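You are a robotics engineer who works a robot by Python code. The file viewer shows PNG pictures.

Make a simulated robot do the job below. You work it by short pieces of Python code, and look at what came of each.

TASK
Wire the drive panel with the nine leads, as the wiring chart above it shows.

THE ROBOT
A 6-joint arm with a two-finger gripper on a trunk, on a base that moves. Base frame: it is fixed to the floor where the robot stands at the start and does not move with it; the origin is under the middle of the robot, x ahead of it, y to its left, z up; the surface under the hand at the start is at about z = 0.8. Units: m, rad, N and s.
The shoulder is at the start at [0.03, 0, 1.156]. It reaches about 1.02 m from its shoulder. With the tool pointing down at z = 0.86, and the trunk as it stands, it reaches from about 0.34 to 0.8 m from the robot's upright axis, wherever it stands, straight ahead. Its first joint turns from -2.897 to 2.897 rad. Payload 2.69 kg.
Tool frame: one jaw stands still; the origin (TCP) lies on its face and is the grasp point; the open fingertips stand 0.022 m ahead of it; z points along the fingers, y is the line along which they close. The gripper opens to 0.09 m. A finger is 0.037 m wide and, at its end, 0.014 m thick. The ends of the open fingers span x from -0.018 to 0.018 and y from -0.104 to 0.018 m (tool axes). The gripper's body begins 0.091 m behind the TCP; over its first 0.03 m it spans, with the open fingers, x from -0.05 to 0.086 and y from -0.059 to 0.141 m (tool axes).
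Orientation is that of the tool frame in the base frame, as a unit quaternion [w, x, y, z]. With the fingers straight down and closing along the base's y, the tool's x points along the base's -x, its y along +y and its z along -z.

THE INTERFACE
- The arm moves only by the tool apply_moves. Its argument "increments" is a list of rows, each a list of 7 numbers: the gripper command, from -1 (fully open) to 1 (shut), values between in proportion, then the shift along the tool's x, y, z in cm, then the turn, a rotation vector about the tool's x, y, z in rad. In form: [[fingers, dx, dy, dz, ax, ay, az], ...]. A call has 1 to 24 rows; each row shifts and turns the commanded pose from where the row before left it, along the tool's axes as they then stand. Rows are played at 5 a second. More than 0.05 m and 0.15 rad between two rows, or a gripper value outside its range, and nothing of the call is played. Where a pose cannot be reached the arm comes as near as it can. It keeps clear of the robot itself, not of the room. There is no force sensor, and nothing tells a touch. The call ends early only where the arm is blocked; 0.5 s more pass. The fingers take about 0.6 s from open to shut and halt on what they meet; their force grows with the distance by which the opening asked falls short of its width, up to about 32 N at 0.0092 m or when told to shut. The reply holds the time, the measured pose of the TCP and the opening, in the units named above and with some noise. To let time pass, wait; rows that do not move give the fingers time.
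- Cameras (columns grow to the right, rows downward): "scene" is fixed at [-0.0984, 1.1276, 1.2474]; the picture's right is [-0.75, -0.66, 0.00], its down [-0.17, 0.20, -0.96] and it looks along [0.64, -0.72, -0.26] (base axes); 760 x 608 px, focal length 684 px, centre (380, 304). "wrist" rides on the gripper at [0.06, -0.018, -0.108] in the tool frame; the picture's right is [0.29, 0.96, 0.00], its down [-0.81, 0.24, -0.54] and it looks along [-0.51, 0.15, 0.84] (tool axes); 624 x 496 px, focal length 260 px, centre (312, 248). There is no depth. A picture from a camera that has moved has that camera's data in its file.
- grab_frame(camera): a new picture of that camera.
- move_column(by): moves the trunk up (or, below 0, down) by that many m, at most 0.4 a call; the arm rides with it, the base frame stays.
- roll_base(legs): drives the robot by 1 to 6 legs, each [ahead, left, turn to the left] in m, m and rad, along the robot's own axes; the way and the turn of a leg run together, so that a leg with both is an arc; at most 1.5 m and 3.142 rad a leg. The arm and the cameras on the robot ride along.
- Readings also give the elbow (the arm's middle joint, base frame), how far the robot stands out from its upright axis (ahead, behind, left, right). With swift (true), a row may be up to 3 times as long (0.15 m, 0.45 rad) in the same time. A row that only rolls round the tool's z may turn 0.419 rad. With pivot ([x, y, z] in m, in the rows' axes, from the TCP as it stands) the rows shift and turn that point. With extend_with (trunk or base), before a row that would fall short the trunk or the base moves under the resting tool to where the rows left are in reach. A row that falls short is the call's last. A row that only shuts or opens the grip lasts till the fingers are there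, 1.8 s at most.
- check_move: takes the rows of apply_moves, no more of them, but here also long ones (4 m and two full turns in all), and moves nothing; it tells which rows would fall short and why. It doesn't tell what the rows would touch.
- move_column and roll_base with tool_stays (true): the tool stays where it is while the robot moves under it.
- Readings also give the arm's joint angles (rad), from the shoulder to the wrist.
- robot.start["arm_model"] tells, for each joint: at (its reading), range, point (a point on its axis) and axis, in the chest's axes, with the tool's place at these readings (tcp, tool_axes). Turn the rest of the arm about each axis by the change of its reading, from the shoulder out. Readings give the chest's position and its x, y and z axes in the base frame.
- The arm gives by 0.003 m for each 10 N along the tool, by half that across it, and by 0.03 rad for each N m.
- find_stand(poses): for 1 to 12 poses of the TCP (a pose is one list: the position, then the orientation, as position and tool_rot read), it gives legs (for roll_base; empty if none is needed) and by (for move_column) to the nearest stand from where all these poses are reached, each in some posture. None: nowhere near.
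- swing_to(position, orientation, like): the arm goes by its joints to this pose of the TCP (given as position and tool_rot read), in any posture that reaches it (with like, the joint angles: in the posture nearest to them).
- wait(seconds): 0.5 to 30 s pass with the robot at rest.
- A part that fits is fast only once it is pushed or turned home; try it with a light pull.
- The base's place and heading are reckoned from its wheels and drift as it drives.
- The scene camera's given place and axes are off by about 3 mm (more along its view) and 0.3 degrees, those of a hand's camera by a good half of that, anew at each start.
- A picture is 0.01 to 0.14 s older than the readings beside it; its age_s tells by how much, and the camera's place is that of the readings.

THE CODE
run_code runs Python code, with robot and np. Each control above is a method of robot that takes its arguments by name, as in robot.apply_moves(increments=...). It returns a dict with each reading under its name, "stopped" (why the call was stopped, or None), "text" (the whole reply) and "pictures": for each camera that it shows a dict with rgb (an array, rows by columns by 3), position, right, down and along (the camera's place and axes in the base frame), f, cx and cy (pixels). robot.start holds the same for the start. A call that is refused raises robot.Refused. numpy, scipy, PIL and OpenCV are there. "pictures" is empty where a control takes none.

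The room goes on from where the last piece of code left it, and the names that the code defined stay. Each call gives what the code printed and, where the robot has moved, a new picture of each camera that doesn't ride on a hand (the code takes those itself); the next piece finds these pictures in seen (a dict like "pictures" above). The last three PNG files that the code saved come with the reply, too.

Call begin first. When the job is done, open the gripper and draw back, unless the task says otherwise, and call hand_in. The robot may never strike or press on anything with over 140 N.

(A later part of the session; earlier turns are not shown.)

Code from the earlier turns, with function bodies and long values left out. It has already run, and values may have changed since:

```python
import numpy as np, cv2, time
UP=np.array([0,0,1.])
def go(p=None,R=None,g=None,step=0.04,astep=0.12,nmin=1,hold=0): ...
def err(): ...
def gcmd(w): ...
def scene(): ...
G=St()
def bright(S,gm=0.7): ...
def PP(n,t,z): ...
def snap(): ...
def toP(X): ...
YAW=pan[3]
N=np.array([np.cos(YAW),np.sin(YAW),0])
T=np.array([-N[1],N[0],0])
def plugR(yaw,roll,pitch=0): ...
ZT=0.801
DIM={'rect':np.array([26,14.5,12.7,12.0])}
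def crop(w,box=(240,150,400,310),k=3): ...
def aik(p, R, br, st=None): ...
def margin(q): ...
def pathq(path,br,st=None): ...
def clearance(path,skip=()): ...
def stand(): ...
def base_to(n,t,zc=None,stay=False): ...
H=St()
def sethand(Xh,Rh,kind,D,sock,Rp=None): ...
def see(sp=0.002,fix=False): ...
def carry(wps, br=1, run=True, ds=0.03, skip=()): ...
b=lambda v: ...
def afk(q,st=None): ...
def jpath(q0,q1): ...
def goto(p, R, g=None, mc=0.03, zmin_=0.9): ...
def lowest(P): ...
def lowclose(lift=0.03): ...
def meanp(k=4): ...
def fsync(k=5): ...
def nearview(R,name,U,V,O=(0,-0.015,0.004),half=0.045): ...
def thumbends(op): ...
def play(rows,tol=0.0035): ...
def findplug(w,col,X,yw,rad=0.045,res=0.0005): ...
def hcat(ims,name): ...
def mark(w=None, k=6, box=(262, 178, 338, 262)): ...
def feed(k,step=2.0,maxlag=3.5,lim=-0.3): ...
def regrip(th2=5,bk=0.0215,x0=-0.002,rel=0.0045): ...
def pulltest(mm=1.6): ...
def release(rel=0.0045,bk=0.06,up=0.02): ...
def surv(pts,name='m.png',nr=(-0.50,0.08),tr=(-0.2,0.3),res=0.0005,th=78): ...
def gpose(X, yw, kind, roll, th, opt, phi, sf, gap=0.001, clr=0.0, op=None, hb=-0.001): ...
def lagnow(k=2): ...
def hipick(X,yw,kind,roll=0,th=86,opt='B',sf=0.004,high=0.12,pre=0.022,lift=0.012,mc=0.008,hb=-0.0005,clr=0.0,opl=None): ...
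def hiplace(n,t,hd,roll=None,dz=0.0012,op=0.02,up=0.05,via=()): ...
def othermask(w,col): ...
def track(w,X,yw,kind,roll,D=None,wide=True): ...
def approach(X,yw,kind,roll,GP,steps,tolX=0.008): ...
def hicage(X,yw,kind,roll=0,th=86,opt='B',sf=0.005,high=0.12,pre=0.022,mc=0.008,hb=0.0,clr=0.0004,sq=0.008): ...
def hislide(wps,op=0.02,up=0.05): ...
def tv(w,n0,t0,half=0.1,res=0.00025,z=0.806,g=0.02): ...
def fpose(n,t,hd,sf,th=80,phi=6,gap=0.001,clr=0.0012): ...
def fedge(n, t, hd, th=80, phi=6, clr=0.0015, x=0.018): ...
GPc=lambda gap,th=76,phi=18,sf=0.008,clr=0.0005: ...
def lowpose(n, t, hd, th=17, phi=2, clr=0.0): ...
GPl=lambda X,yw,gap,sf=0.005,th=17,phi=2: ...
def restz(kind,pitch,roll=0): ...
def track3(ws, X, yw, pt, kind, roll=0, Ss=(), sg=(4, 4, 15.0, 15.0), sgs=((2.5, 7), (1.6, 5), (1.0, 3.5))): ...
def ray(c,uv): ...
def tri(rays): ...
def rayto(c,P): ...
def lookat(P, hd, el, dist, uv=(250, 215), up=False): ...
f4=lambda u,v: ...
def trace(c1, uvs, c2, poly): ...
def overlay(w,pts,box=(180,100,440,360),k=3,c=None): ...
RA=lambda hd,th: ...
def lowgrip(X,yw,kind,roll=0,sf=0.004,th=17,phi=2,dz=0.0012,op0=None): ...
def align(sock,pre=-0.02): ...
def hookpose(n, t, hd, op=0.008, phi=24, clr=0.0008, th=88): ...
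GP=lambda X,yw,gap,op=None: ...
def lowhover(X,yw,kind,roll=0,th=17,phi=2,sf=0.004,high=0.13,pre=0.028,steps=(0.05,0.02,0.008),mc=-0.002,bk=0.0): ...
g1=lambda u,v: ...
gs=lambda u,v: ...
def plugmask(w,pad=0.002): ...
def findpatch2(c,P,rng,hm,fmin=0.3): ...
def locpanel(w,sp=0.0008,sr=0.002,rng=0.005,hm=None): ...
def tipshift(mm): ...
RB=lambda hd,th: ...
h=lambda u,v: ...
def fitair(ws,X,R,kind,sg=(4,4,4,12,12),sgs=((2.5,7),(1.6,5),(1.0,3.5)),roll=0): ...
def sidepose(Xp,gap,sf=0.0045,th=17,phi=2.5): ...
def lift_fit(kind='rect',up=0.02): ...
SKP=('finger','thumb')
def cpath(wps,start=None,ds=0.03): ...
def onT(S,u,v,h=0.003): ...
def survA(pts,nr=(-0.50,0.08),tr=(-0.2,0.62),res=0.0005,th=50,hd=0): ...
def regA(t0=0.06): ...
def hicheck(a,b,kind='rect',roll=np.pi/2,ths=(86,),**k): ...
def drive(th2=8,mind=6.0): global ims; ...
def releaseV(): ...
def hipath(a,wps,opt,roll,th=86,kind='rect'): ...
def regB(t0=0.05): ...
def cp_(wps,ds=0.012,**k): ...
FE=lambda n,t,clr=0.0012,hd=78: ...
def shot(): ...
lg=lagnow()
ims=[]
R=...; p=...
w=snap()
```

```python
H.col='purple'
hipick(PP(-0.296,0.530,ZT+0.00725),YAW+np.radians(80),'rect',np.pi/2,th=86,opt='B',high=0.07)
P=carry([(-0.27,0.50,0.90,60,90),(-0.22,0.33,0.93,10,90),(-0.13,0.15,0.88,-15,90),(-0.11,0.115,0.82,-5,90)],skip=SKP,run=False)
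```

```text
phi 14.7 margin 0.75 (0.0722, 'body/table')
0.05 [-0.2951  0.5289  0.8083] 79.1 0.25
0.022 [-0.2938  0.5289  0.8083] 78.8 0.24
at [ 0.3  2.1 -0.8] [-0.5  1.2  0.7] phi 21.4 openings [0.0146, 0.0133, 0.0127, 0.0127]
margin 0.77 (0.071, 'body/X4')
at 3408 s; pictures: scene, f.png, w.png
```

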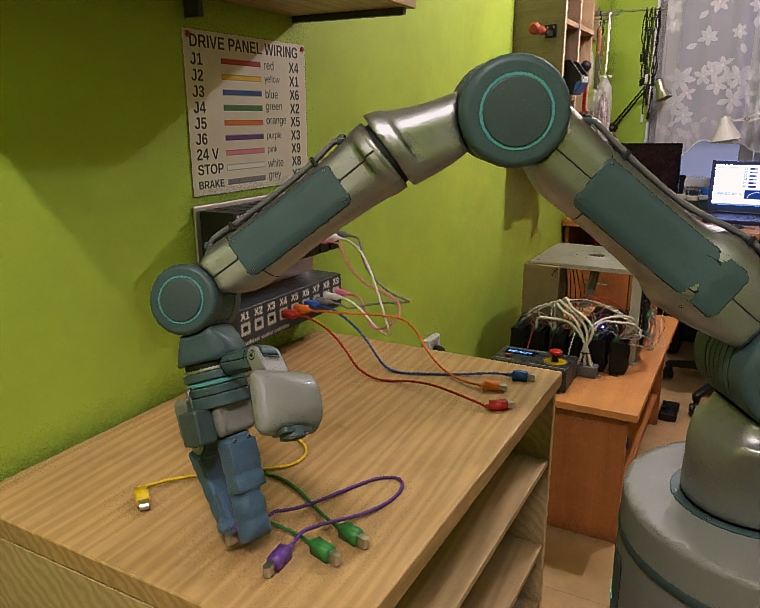

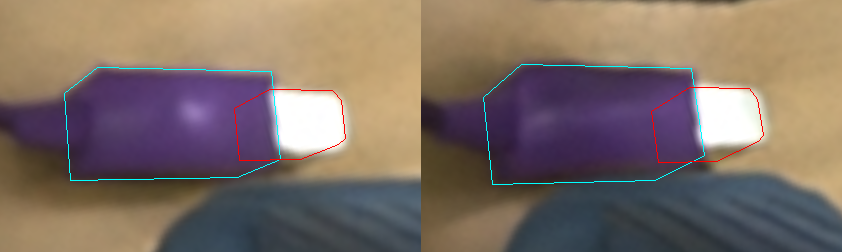

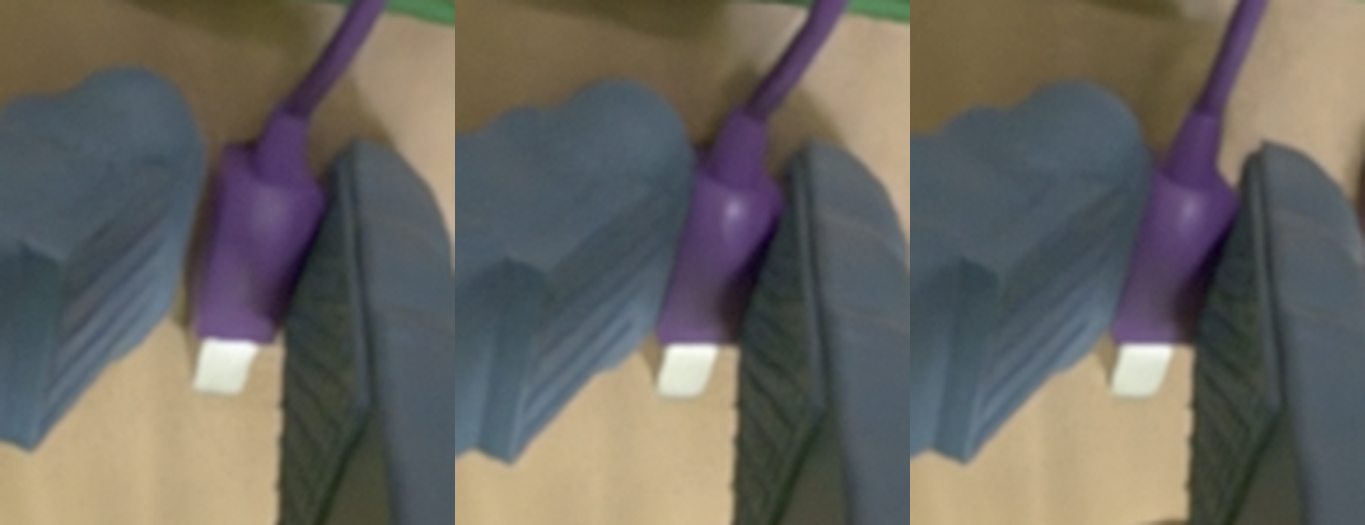

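```python
W=[(-0.30,0.51,0.92,60,0),(-0.32,0.50,1.10,0,10),(-0.33,0.52,1.24,-25,35),(-0.33,0.50,1.30,-30,40),(-0.35,0.28,1.30,-40,35),(-0.35,0.27,1.255,-40,35),(-0.27,0.22,1.21,-40,25),(-0.18,0.15,1.05,-30,0),(-0.13,0.115,0.86,-10,0)]
P=cp_(W,ds=0.03,run=False); print([round(float(margin(aik(p,R,1))),2) for p,R in P[::3]])
if pathq(P,1)[0]>0.05 and clearance(P,SKP)[0]>0.03:
    cp_(W[:2],ds=0.02); cp_(W[2:4],ds=0.008); S1=scene(); cp_(W[4:5],ds=0.008); robot.wait(seconds=2.0); S2=scene()
    hcat([crop(S_,(180,250,500,600),2.6) for S_ in (S1,S2)],'s.png'); print(G.open)
```

```text
margin 0.71 (0.0508, 'block/shelf')
[0.81, 0.79, 0.84, 0.9, 0.86, 0.84, 0.79, 0.84, 0.91, 0.81, 0.84, 0.86, 0.71, 0.78, 0.82, 0.9, 0.94, 0.9, 0.86]
margin 0.78 (0.0915, 'body/table')
margin 0.78 (0.1852, 'wrist/shelf')
margin 0.81 (0.1706, 'block/shelf')
0.0127
at 3429 s; pictures: scene, s.png
```

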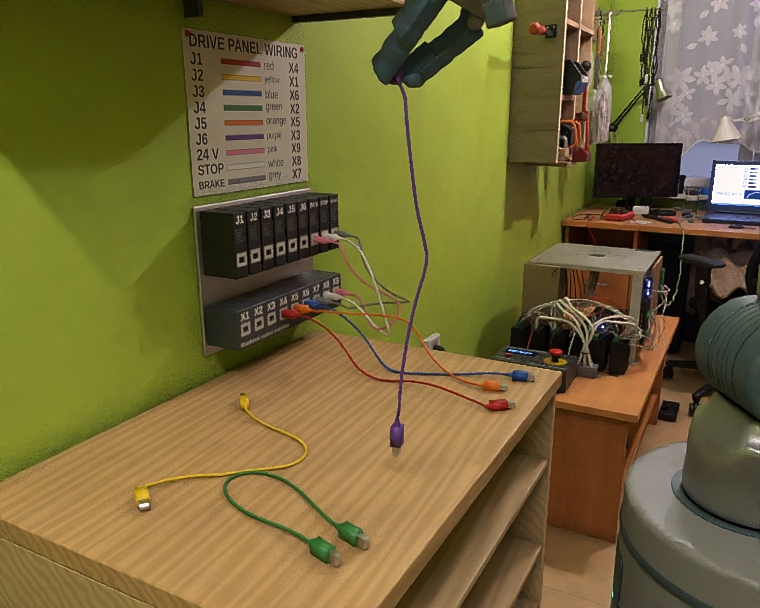

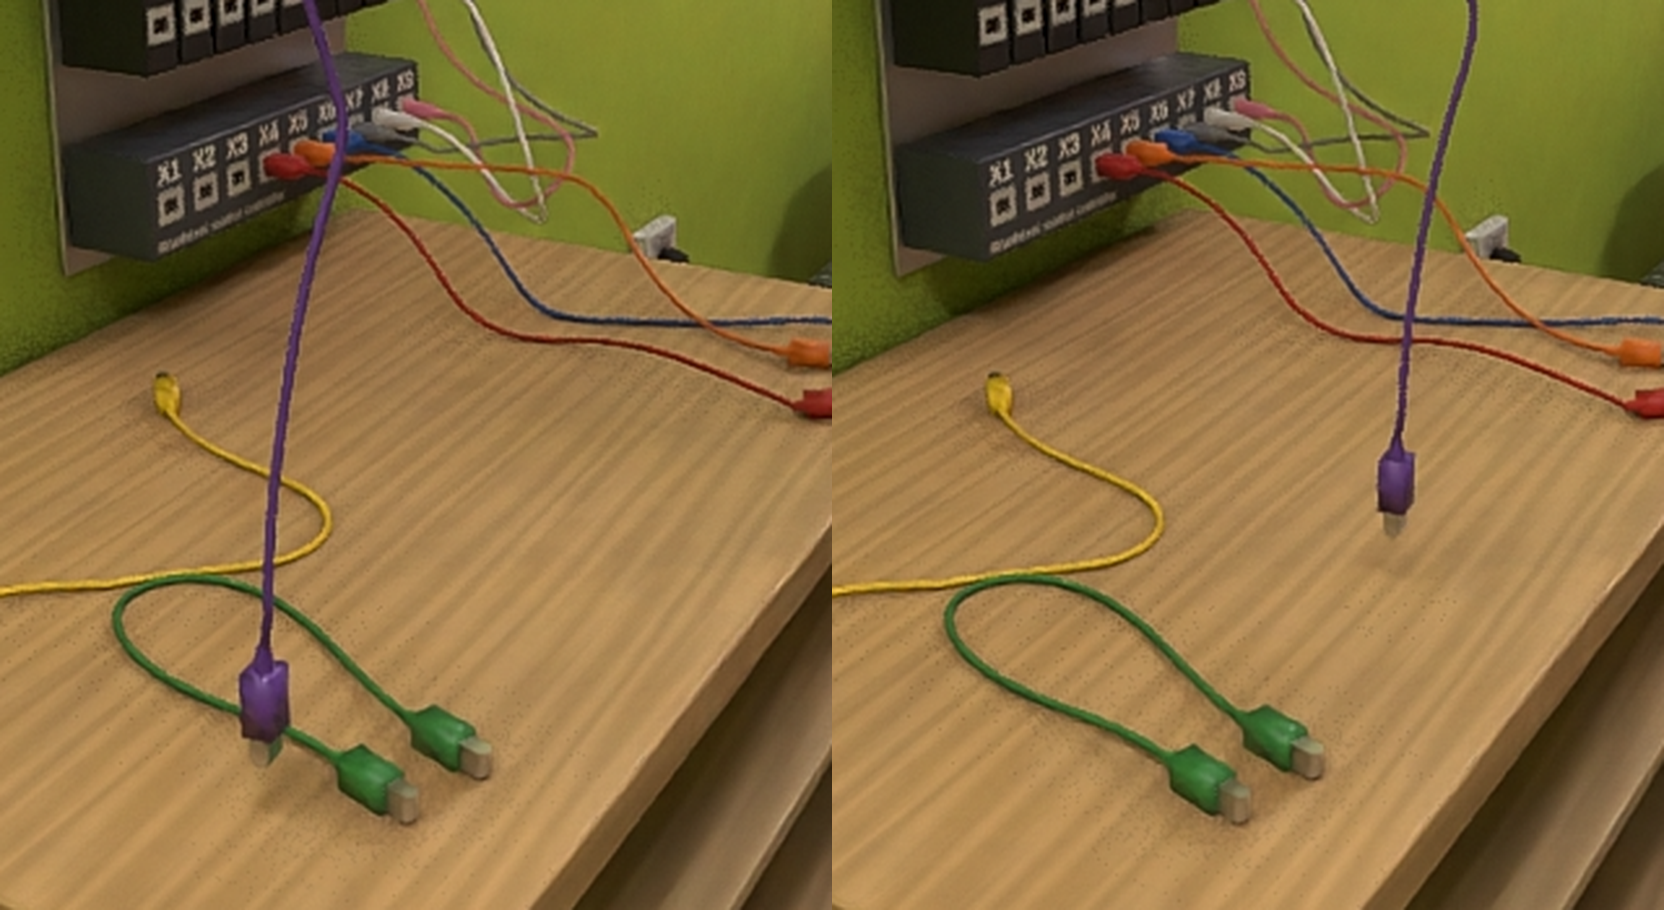

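```python
cp_([(-0.34,0.28,1.262,-40,35),(-0.33,0.22,1.245,-40,35),(-0.31,0.14,1.18,-40,25)],ds=0.007)
cp_([(-0.22,0.11,1.03,-30,0),(-0.14,0.112,0.87,-10,0)],ds=0.012)
XP1,yP1=hiplace(-0.125,0.112,-8)
```

```text
margin 0.63 (0.1029, 'block/shelf')
margin 0.63 (0.0939, 'wrist/shelf')
margin 0.82 (0.0886, 'body/X4')
placed [-0.1277  0.1131  0.8083] -5.7 0.24
at 3450 s; pictures: scene, s.png
```

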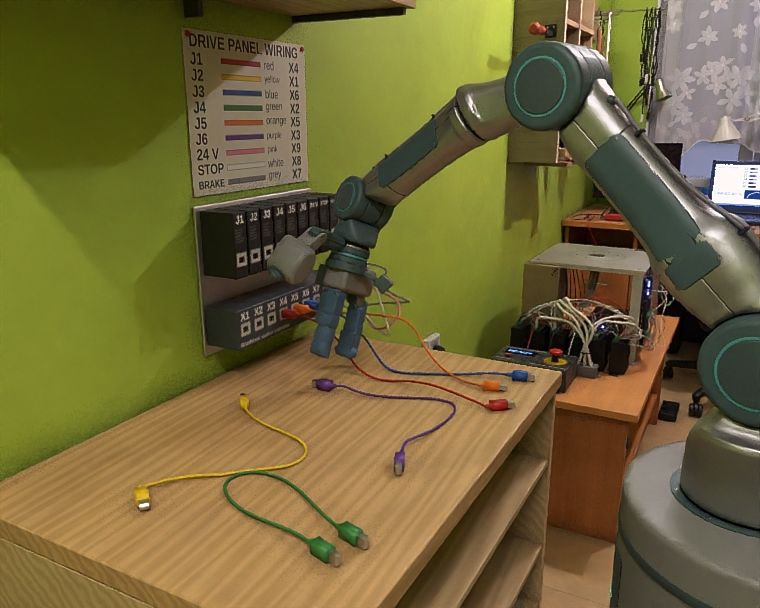

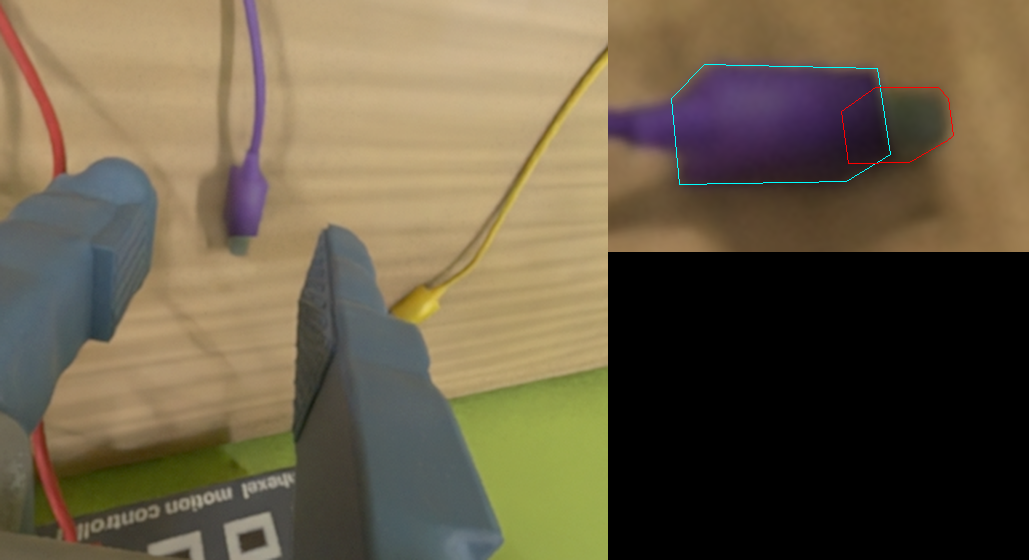

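```python
def locate(col,n,t,hd,opt='B',roll=np.pi/2,dz=0.09,rad=0.04):
    H.col=col; p,R,ph=gpose(PP(n,t,ZT+0.00725),YAW+np.radians(hd),'rect',roll,86,opt,8,0.004,0.02,0.0)
    goto(p+UP*dz,R,g=gcmd(0.06)); w=snap(); X,yw=findplug(w,col,PP(n,t,ZT+0.00725),YAW+np.radians(hd),rad=rad); X,yw,im,rms=track(w,X,yw,'rect',roll); print('located',toP(X),round(np.degrees(yw-YAW),1),round(rms,2)); H.wl=w
    return X,yw
S=scene(); a=onT(S,399,468,0.007); b=onT(S,400,455,0.007); hd=np.degrees(np.arctan2(a[1]-b[1],a[0]-b[0])); print(a,b,hd)
go(G.cp+UP*0.06-N*0.03,step=0.03)
X,yw=locate('purple',a[0],a[1],hd)
hipick(X,yw,'rect',np.pi/2,th=86,opt='B',high=0.07)
```

```text
[-0.3733  0.3027  0.808 ] [-0.3588  0.2711  0.808 ] 114.74610320989974
located [-0.3724  0.2995  0.8083] 113.8 0.23
phi 14.7 margin 0.55 (0.0722, 'body/table')
0.05 [-0.3715  0.3005  0.8083] 114.1 0.29
0.022 [-0.3715  0.2993  0.8083] 114.1 0.26
at [-0.4 -0.8  1.1] [-0.3 -0.4  1.2] phi 21.4 openings [0.0144, 0.0132, 0.0123, 0.0123]
at 3468 s; pictures: scene, f.png, w.png
```

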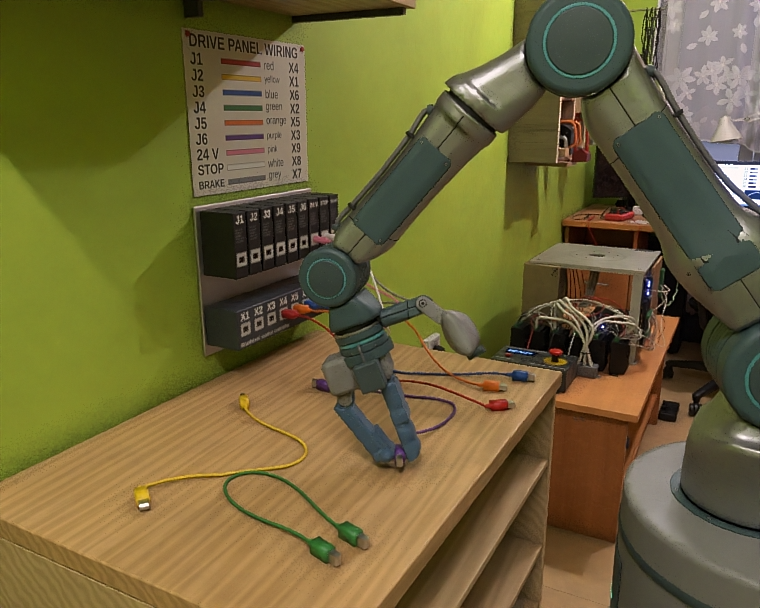

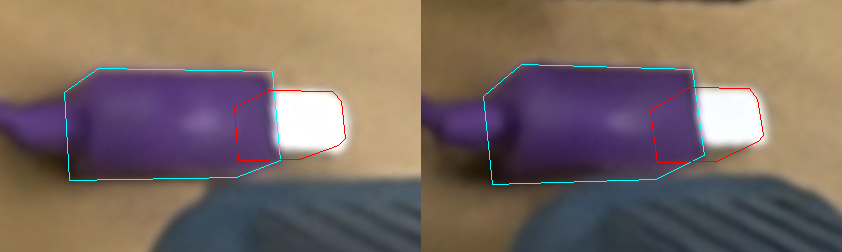

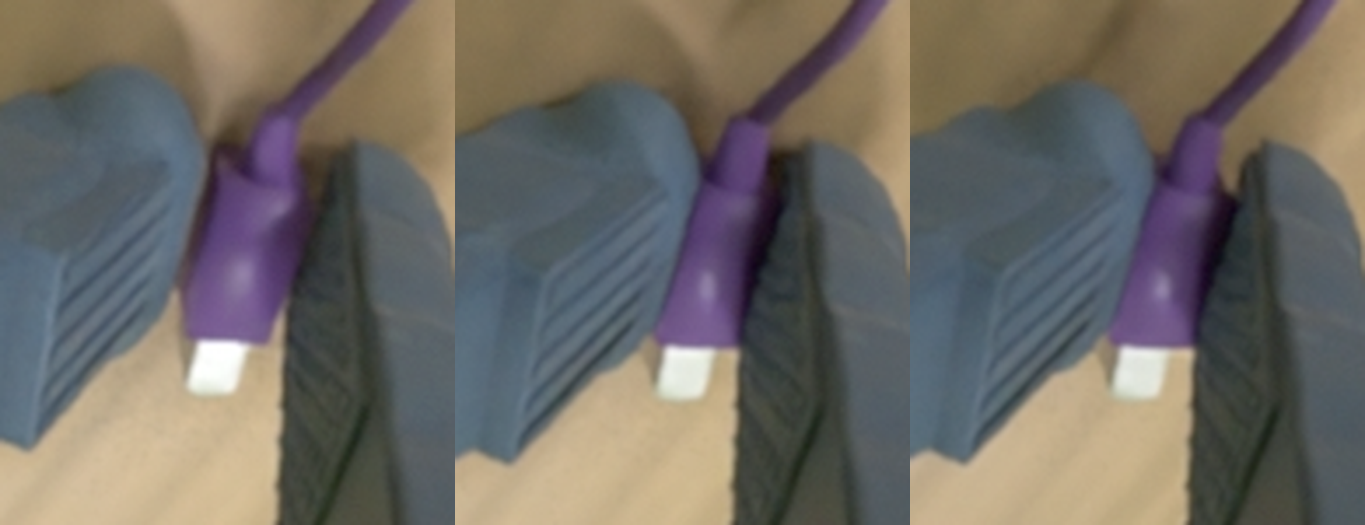

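```python
XP2,yP2=hiplace(-0.095,0.178,-14,via=[(-0.33,0.30,0.835,80),(-0.22,0.25,0.835,15),(-0.12,0.185,0.83,-12)])
```

```text
margin 0.65 (0.0824, 'block/panel')
placed [-0.0993  0.1805  0.8083] -6.4 0.24
at 3480 s; pictures: scene, s.png
```

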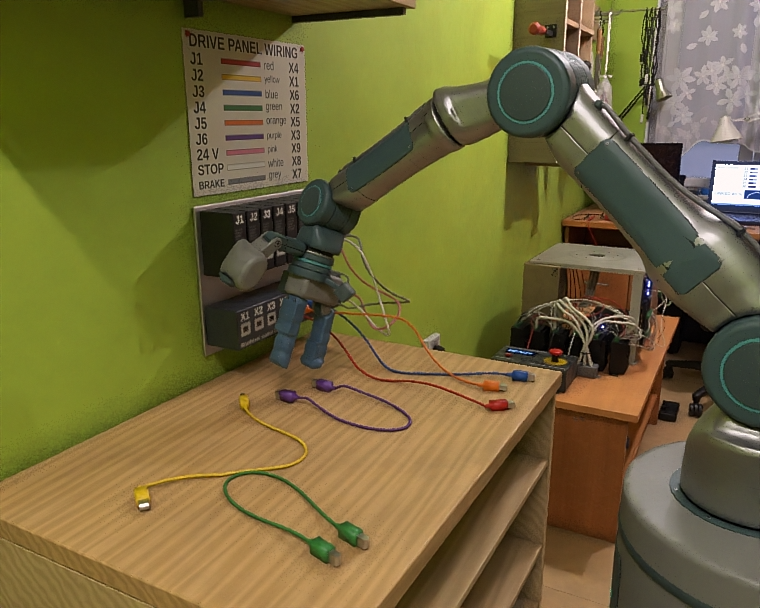

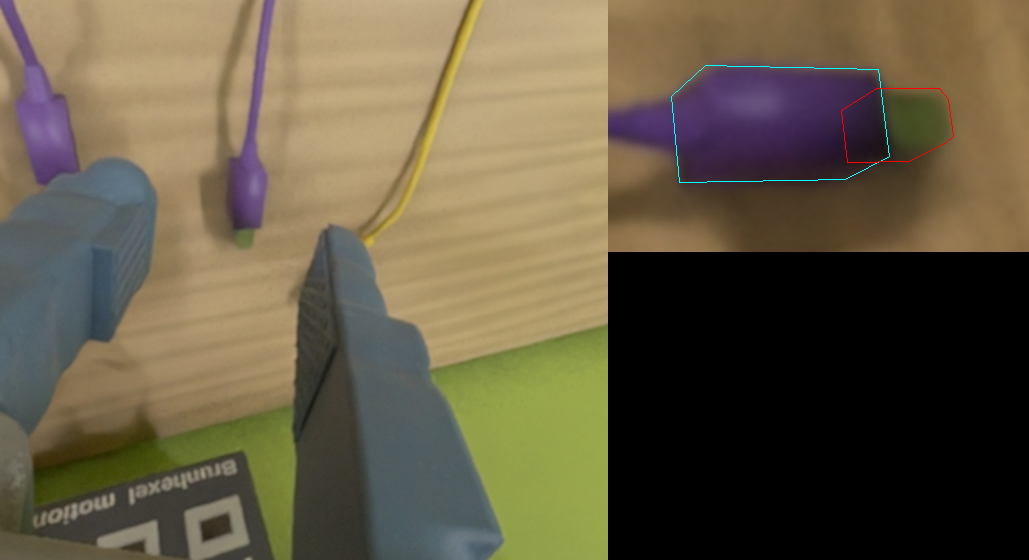

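```python
def to_right(t=-0.27,zc=1.08,n=-0.80):
    go(G.cp+UP*0.10-N*0.08,step=0.03); c=stand()
    goto(PP(-0.30,c[1]+0.25,1.12),RB(-20,72),g=-1)
    base_to(n,t,zc); print(stand(),toP(G.cp))
    goto(PP(-0.25,0.10,1.12),RA(0,30),g=-1); regA()
def lowfind(col,n,t,hd,roll=np.pi/2,th=22,rad=0.025,hgt=0.15,**k):
    H.col=col; a=plugR(YAW+np.radians(hd),0)[:,0]
    goto(PP(n,t,ZT+hgt)-a*0.05,RA(hd,40),g=gcmd(0.05)); w=snap()
    X0_,y0_=findplug(w,col,PP(n,t,ZT+0.00725),YAW+np.radians(hd),rad=rad); X0_,y0_,im,rms=track(w,X0_,y0_,'rect',roll); print(toP(X0_),np.degrees(y0_-YAW).round(1),round(rms,2))
    return lowhover(X0_,y0_,'rect',roll,th=th,phi=2,sf=0.004,pre=0.026,high=0.09,**k)
to_right()
X_,y_=lowfind('purple',-0.1277,0.113,-6,bk=0.01)
```

```text
[-0.7982 -0.2617  1.0765] [-0.2968 -0.0128  1.2193]
drift mm [-1.3 -3.7] mrad -2.3 [28, 33] [ 0.8  0.6 -1.7 -1.3  0.5 -0.2 -0.8 -0.6 -0.1 -0.8  0.5  0.5]
[-0.124   0.1127  0.8083] -5.3 0.18
margin 0.79 (0.0104, 'block/table')
0.05 [-0.1264  0.1128  0.8083] -6.1 0.2
0.02 [-0.1267  0.1121  0.8083] -5.1 0.18
0.008 [-0.1259  0.1123  0.8083] -5.8 0.15
at 3504 s; pictures: scene, f.png, w.png
```

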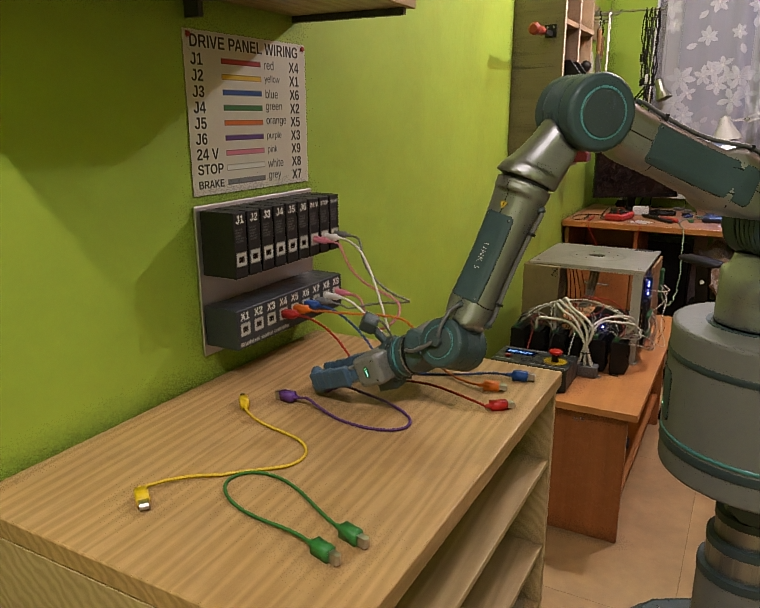

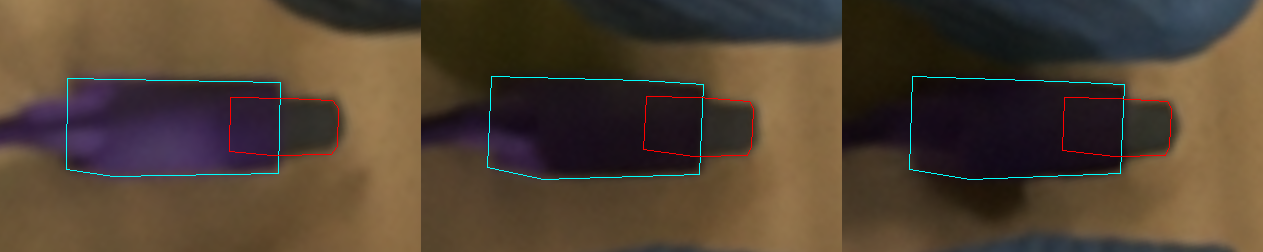

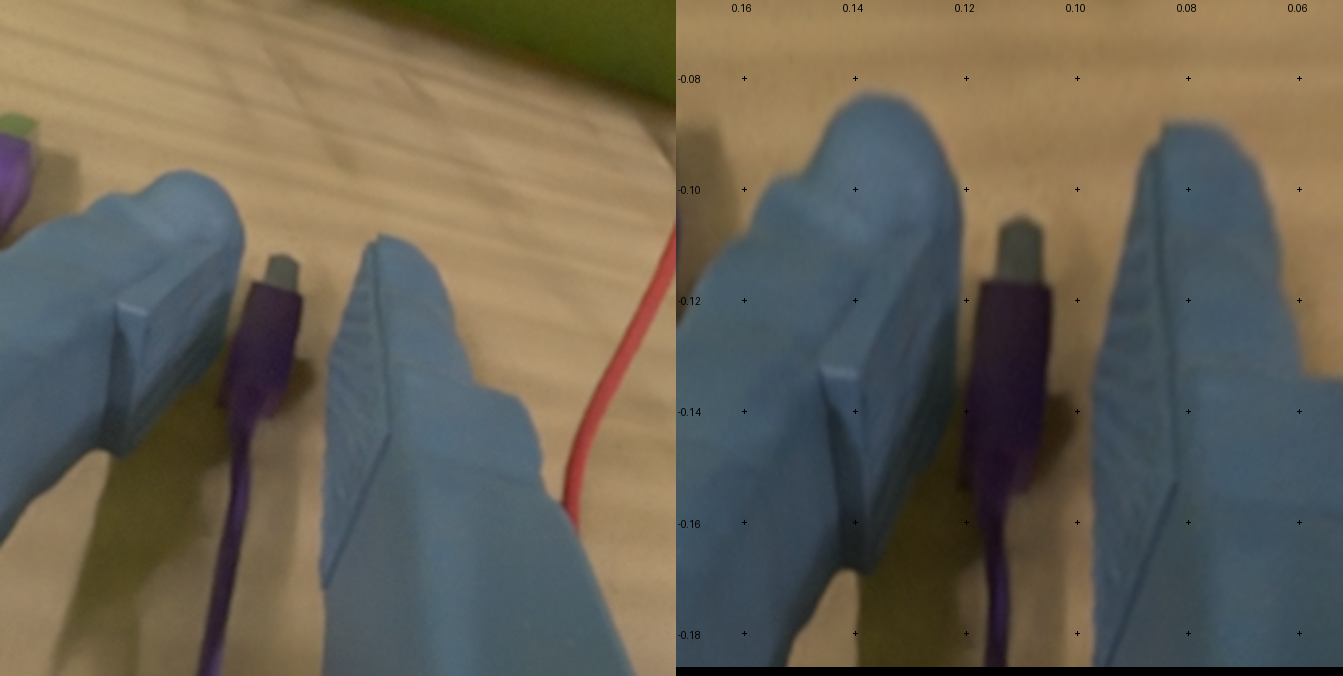

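```python
lowgrip(X_,y_,'rect',np.pi/2,sf=0.004,th=21,dz=0.0015)
lift_fit(); print((H.X0*1000).round(1))
```

```text
lag [-1.2 -2.7 -0.9] at [ 0.5 -0.1 -0.5]
[0.014, 0.0122, 0.0116]
open 0.0116 fit [ 1.29  0.05  0.2   3.01 -1.26 -0.37] [-4.4 -6.2 27. ]
[-4.6 -6.  25.7]
at 3513 s; pictures: scene, f.png, w.png
```

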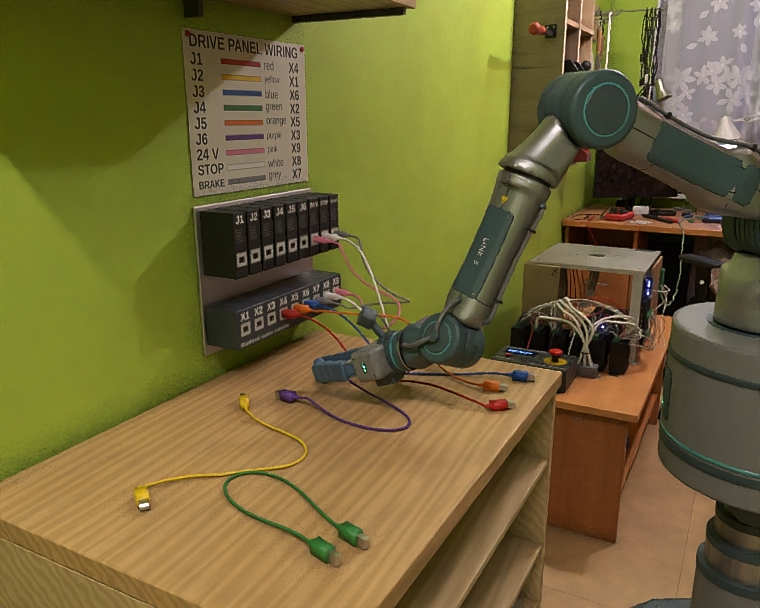

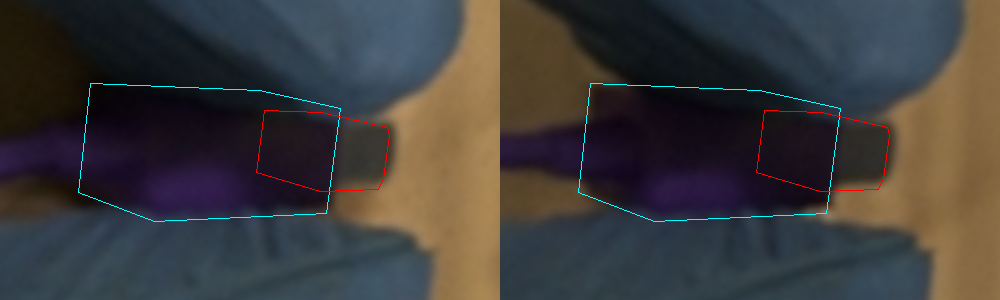

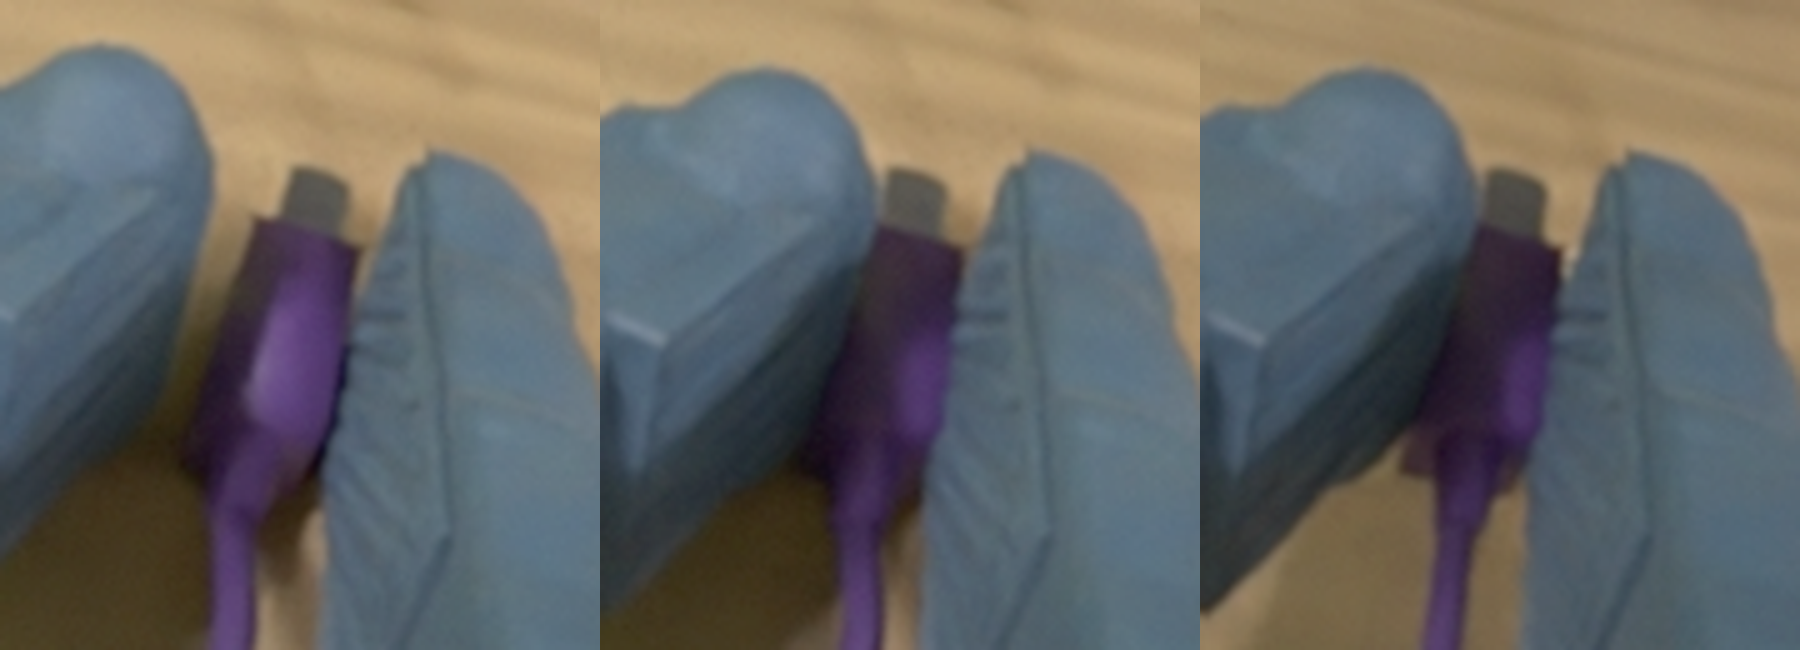

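```python
H.X=np.array([-4.2,-5.7,26.8])/1000; H.R=H.R0.copy()
carry([(-0.12,0.115,0.87,-5,90,0),(-0.10,0.10,0.92,0,45,0),(-0.08,0.08,0.925,0,0,0)],skip=SKP+('block',),ds=0.012)
sethand(H.X,H.R,'rect',DIM['rect'],'X3',plugR(YAW,0)); H.Wd=0.0127
print(see(0.004,True)); align('X3')
```

```text
margin 0.66 (0.0434, 'body/table')
tip [-68.8   6.3  30.6] lag [-0.5 -2.9 -0.5] rot [ 0. -2.  7.] k 18 rms 0.09 open 0.0116
tip [-19.6  -0.1   0.4] lag [-0.8 -3.9 -0.1] rot [ 2. -3.  6.] k 10 rms 0.09 open 0.0116
2 tip [-8.5  0.4 -0. ] lag [-1.2 -3.9 -0.5] rot [ 2. -3.  6.] k 8 rms 0.08 open 0.0116
2 tip [-3.7  0.3  0.3] lag [-0.8 -3.7 -0.7] rot [ 2. -2.  6.] k 7 rms 0.11 open 0.0116
at 3523 s; pictures: scene, w.png
```

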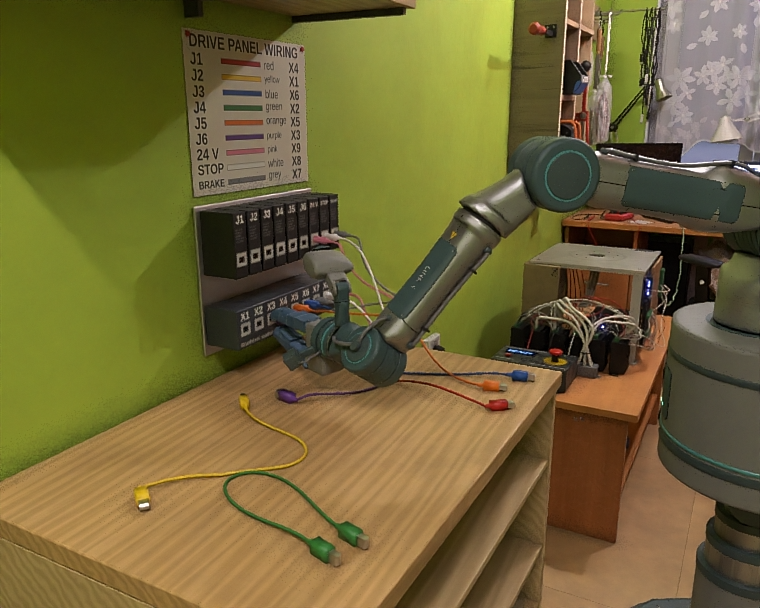

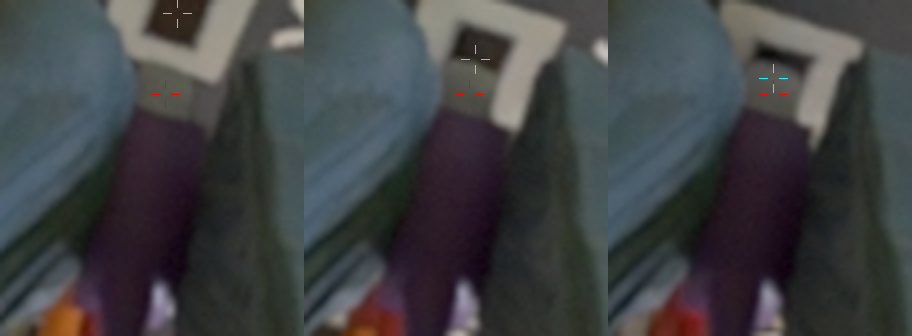

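```python
ok=drive(); print(ok); import shutil; shutil.copy('w.png','f.png')
if ok and (H.lag-H.lag0)[0]<-6.5:
    d=pulltest(); print(d)
    if d<0.6: releaseV()
```

```text
tip [-2.2  0.5  0.5] lag [-1.3 -3.4 -0.5] rot [ 2. -2.  5.] k 8 rms 0.08 open 0.0116 dlag [-0.5  0.3  0.2] corner -11.3
tip [-0.3  0.2  0.5] lag [-1.4 -3.8 -0.6] rot [ 1. -3.  7.] k 8 rms 0.12 open 0.0116 dlag [-0.6 -0.1  0.1] corner -9.4
tip [1.5 0.8 0.9] lag [-1.6 -3.1 -0.2] rot [ 1. -3.  4.] k 7 rms 0.16 open 0.0116 dlag [-0.8  0.6  0.6] corner -7.6
tip [2.2 0.7 0.9] lag [-2.8 -3.1 -0.2] rot [-0. -3.  3.] k 7 rms 0.14 open 0.0116 dlag [-2.   0.6  0.5] corner -6.8
tip [5.1 0.8 0.7] lag [-1.9 -3.1 -0.4] rot [ 0. -4.  4.] k 8 rms 0.13 open 0.0116 dlag [-1.1  0.6  0.3] corner -3.9
tip [5.6 0.8 0.7] lag [-3.3 -2.9 -0.4] rot [ 0. -3.  0.] k 8 rms 0.15 open 0.0116 dlag [-2.6  0.8  0.3] corner -3.3
tip [6.6 0.8 0.8] lag [-4.3 -2.9 -0.3] rot [-1. -2. -1.] k 7 rms 0.11 open 0.0116 dlag [-3.6  0.8  0.4] corner -2.3
tip [8.8 0.9 0.7] lag [-4.1 -2.9 -0.4] rot [-1. -1.  2.] k 9 rms 0.11 open 0.0116 dlag [-3.4  0.8  0.4] corner -0.1
before closing tip [8.6 0.7 1. ] lag [-1.2 -4.  -0.5] rot [-3. -2.  7.] k 13 rms 0.11 open 0.0169
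closed 0.0123 0.0117 tip [9. 1. 1.] lag [-0.8 -3.8 -0.5] rot [-5. -1.  7.] k 12 rms 0.11 open 0.0117 corner -4.5
tip [9. 1. 1.] lag [-2.3 -3.7 -0.5] rot [-5. -1.  7.] k 12 rms 0.12 open 0.0117 dlag [-1.5  0.  -0. ] corner -4.5
tip [9. 1. 1.] lag [-3.8 -3.7 -0.5] rot [-6. -1.  7.] k 12 rms 0.11 open 0.0117 dlag [-3.  0. -0.] corner -4.5
tip [9.3 1.  1. ] lag [-5.  -3.6 -0.5] rot [-7.  0.  4.] k 12 rms 0.11 open 0.0117 dlag [-4.2  0.1  0. ] corner -4.2
tip [10.7  1.1  0.9] lag [-5.1 -3.5 -0.6] rot [-6.  0.  3.] k 11 rms 0.14 open 0.0117 dlag [-4.3  0.3 -0.1] corner -2.7
tip [11.2  1.1  0.8] lag [-6.  -3.4 -0.6] rot [-7.  1.  3.] k 10 rms 0.11 open 0.0117 dlag [-5.2  0.3 -0.1] corner -2.2
tip [11.3  1.1  0.7] lag [-7.5 -3.5 -0.8] rot [-7.  0.  3.] k 10 rms 0.12 open 0.0117 dlag [-6.7  0.3 -0.3] corner -2.1
tip [11.5  1.1  0.6] lag [-8.7 -3.4 -0.9] rot [-7. -0.  1.] k 10 rms 0.10 open 0.0117 dlag [-8.   0.4 -0.4] corner -1.9
True
home 11.5, unloaded 11.5, pulled 11.4 dlag [ 1.5  0.1 -0.5]
again home 11.2
0.07484047192949284
{'X8': 'white', 'J8': 'white', 'X7': 'grey', 'J9': 'grey', 'X9': 'pink', 'J7': 'pink', 'X6': 'blue', 'X5': 'orange', 'X4': 'red', 'X3': 'purple'} [-0.0674  0.1416  0.9124]
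at 3544 s; pictures: scene, f.png, w.png
```

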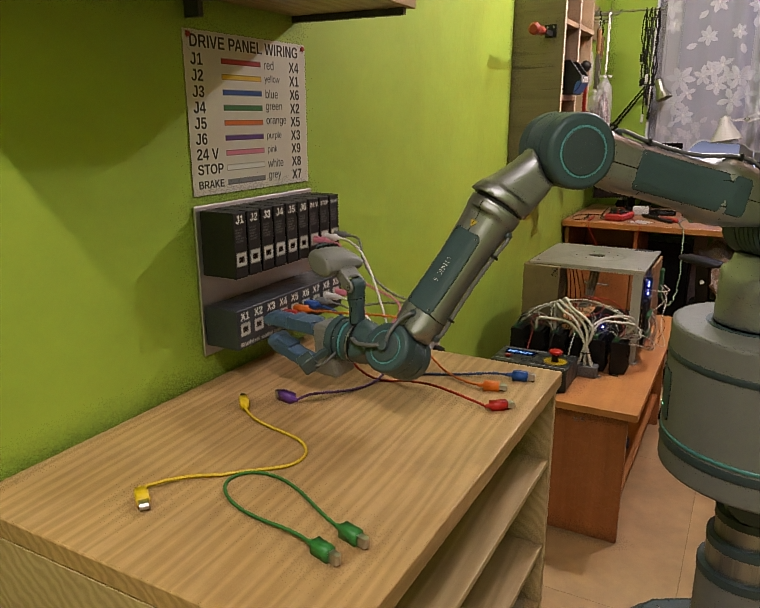

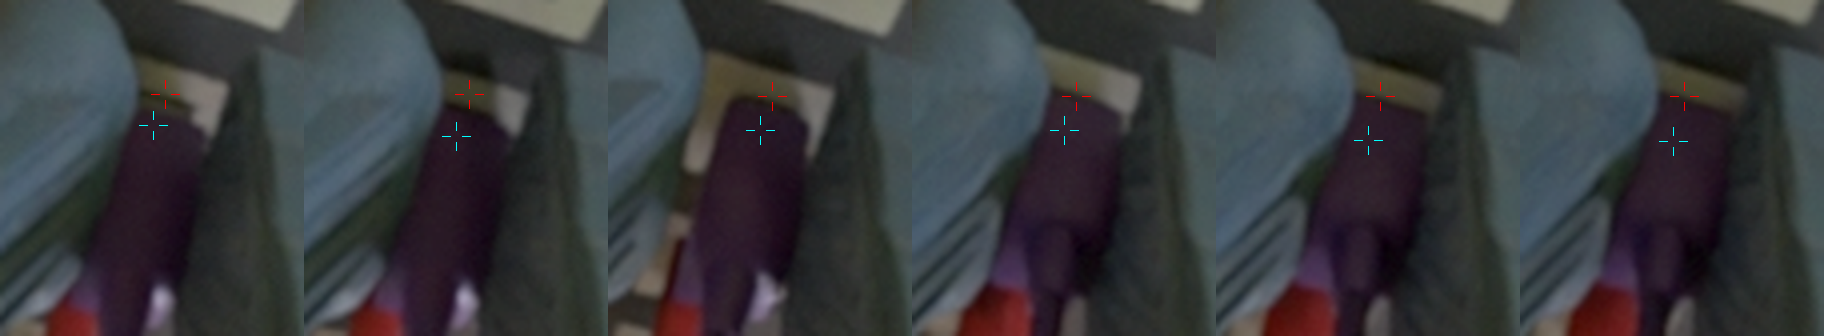

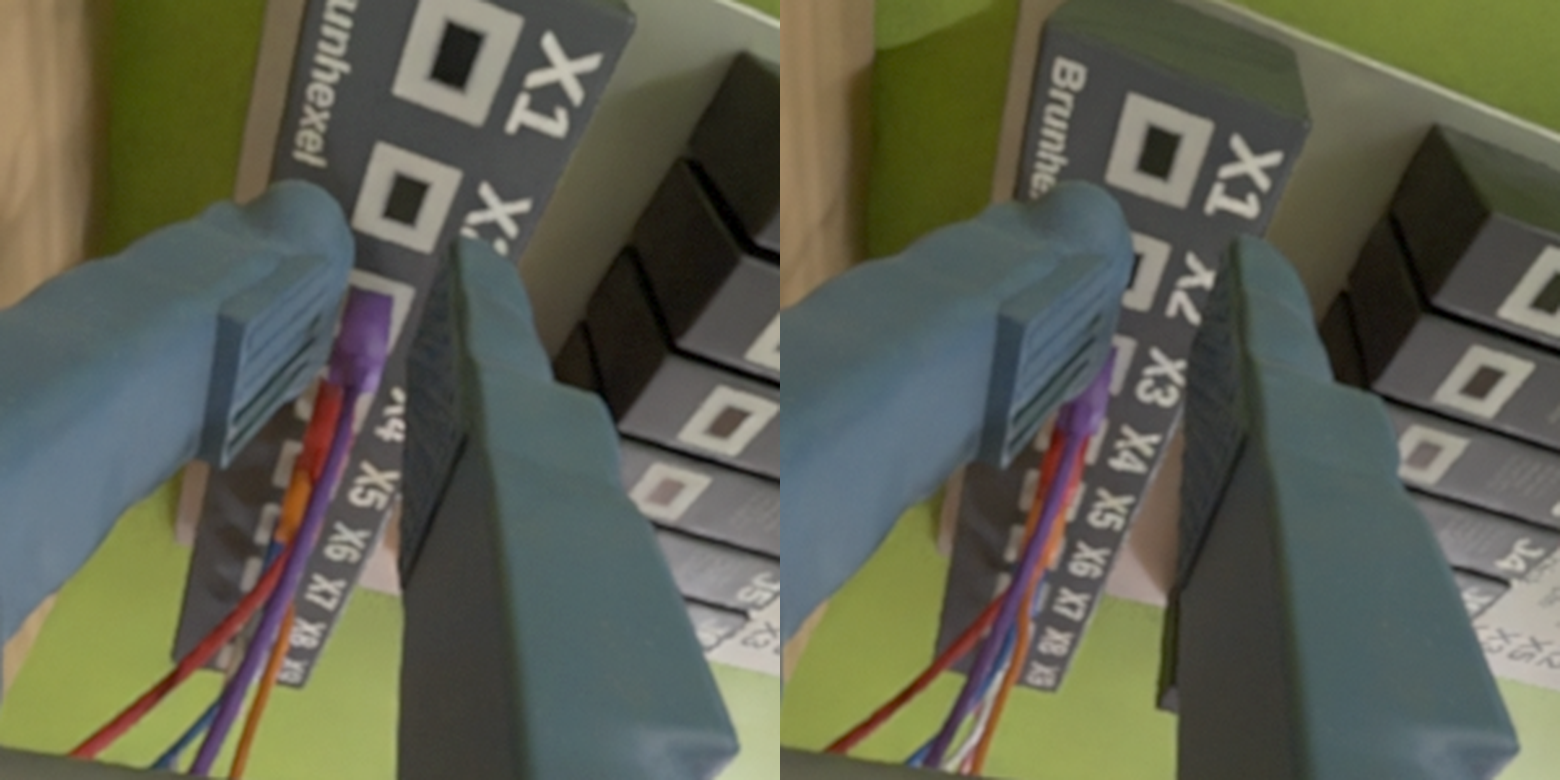

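```python
def rise(): fsync(); go(G.cp+T*0.04+UP*0.03-N*0.02,step=0.015); go(G.cp+UP*0.10-N*0.04,step=0.02)
rise()
X_,y_=lowfind('purple',-0.0993,0.1805,-4,bk=0.01)
```

```text
resync [ 0.1 -2.8  0.5] [-1.1  4.7 -3.6]
[-0.0971  0.1818  0.8083] -8.9 0.19
margin 0.82 (0.0104, 'block/table')
0.05 [-0.0971  0.1813  0.8083] -10.3 0.22
0.02 [-0.0978  0.1805  0.8083] -9.5 0.22
0.008 [-0.0988  0.1817  0.8083] -9.9 0.27
at 3557 s; pictures: scene, f.png, w.png
```

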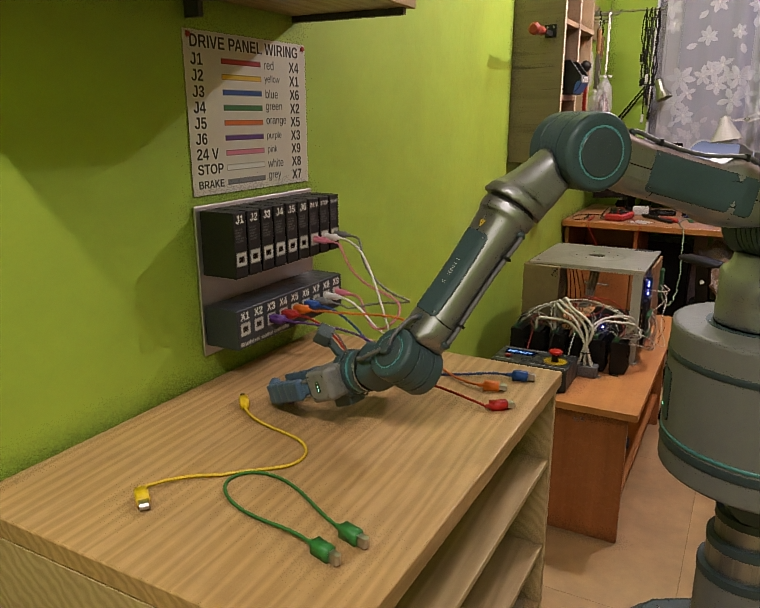

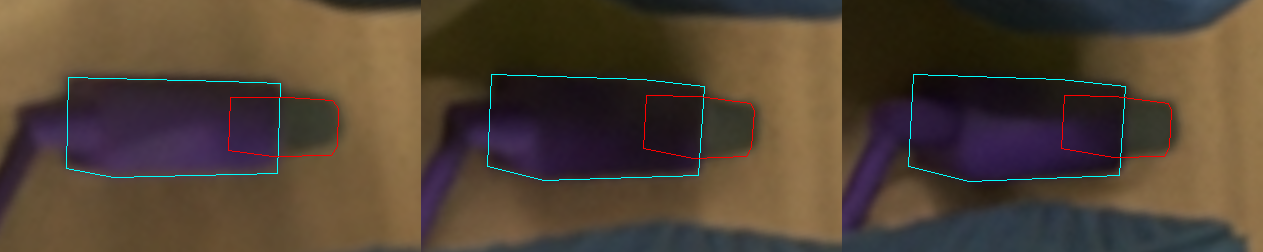

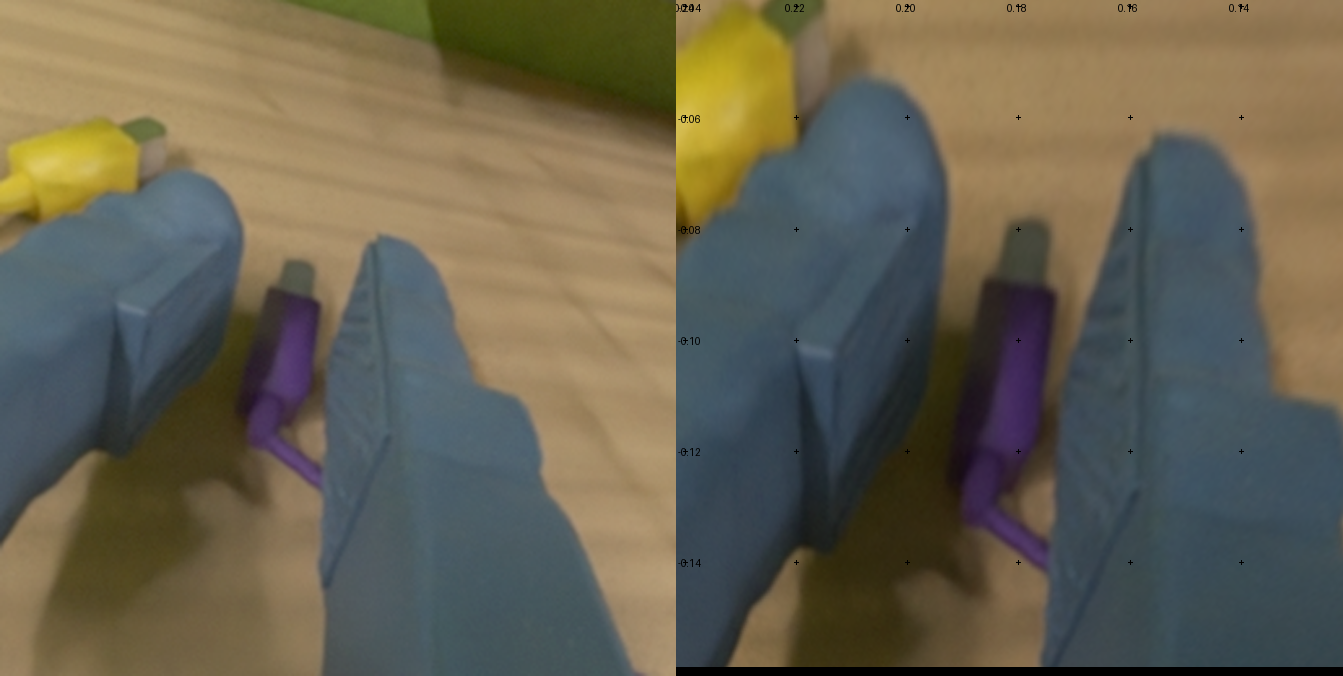

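```python
lowgrip(X_,y_,'rect',np.pi/2,sf=0.004,th=22,dz=0.0015)
lift_fit(); print((H.X0*1000).round(1))
```

```text
lag [-0.1  0.8 -0.7] at [-0.6  0.3 -1. ]
[0.0137, 0.0123, 0.0115]
open 0.0115 fit [ 1.21  0.07  0.25  2.09 -2.96 -0.39] [-4.4 -6.5 28.2]
[-4.6 -6.  26.9]
at 3565 s; pictures: scene, f.png, w.png
```

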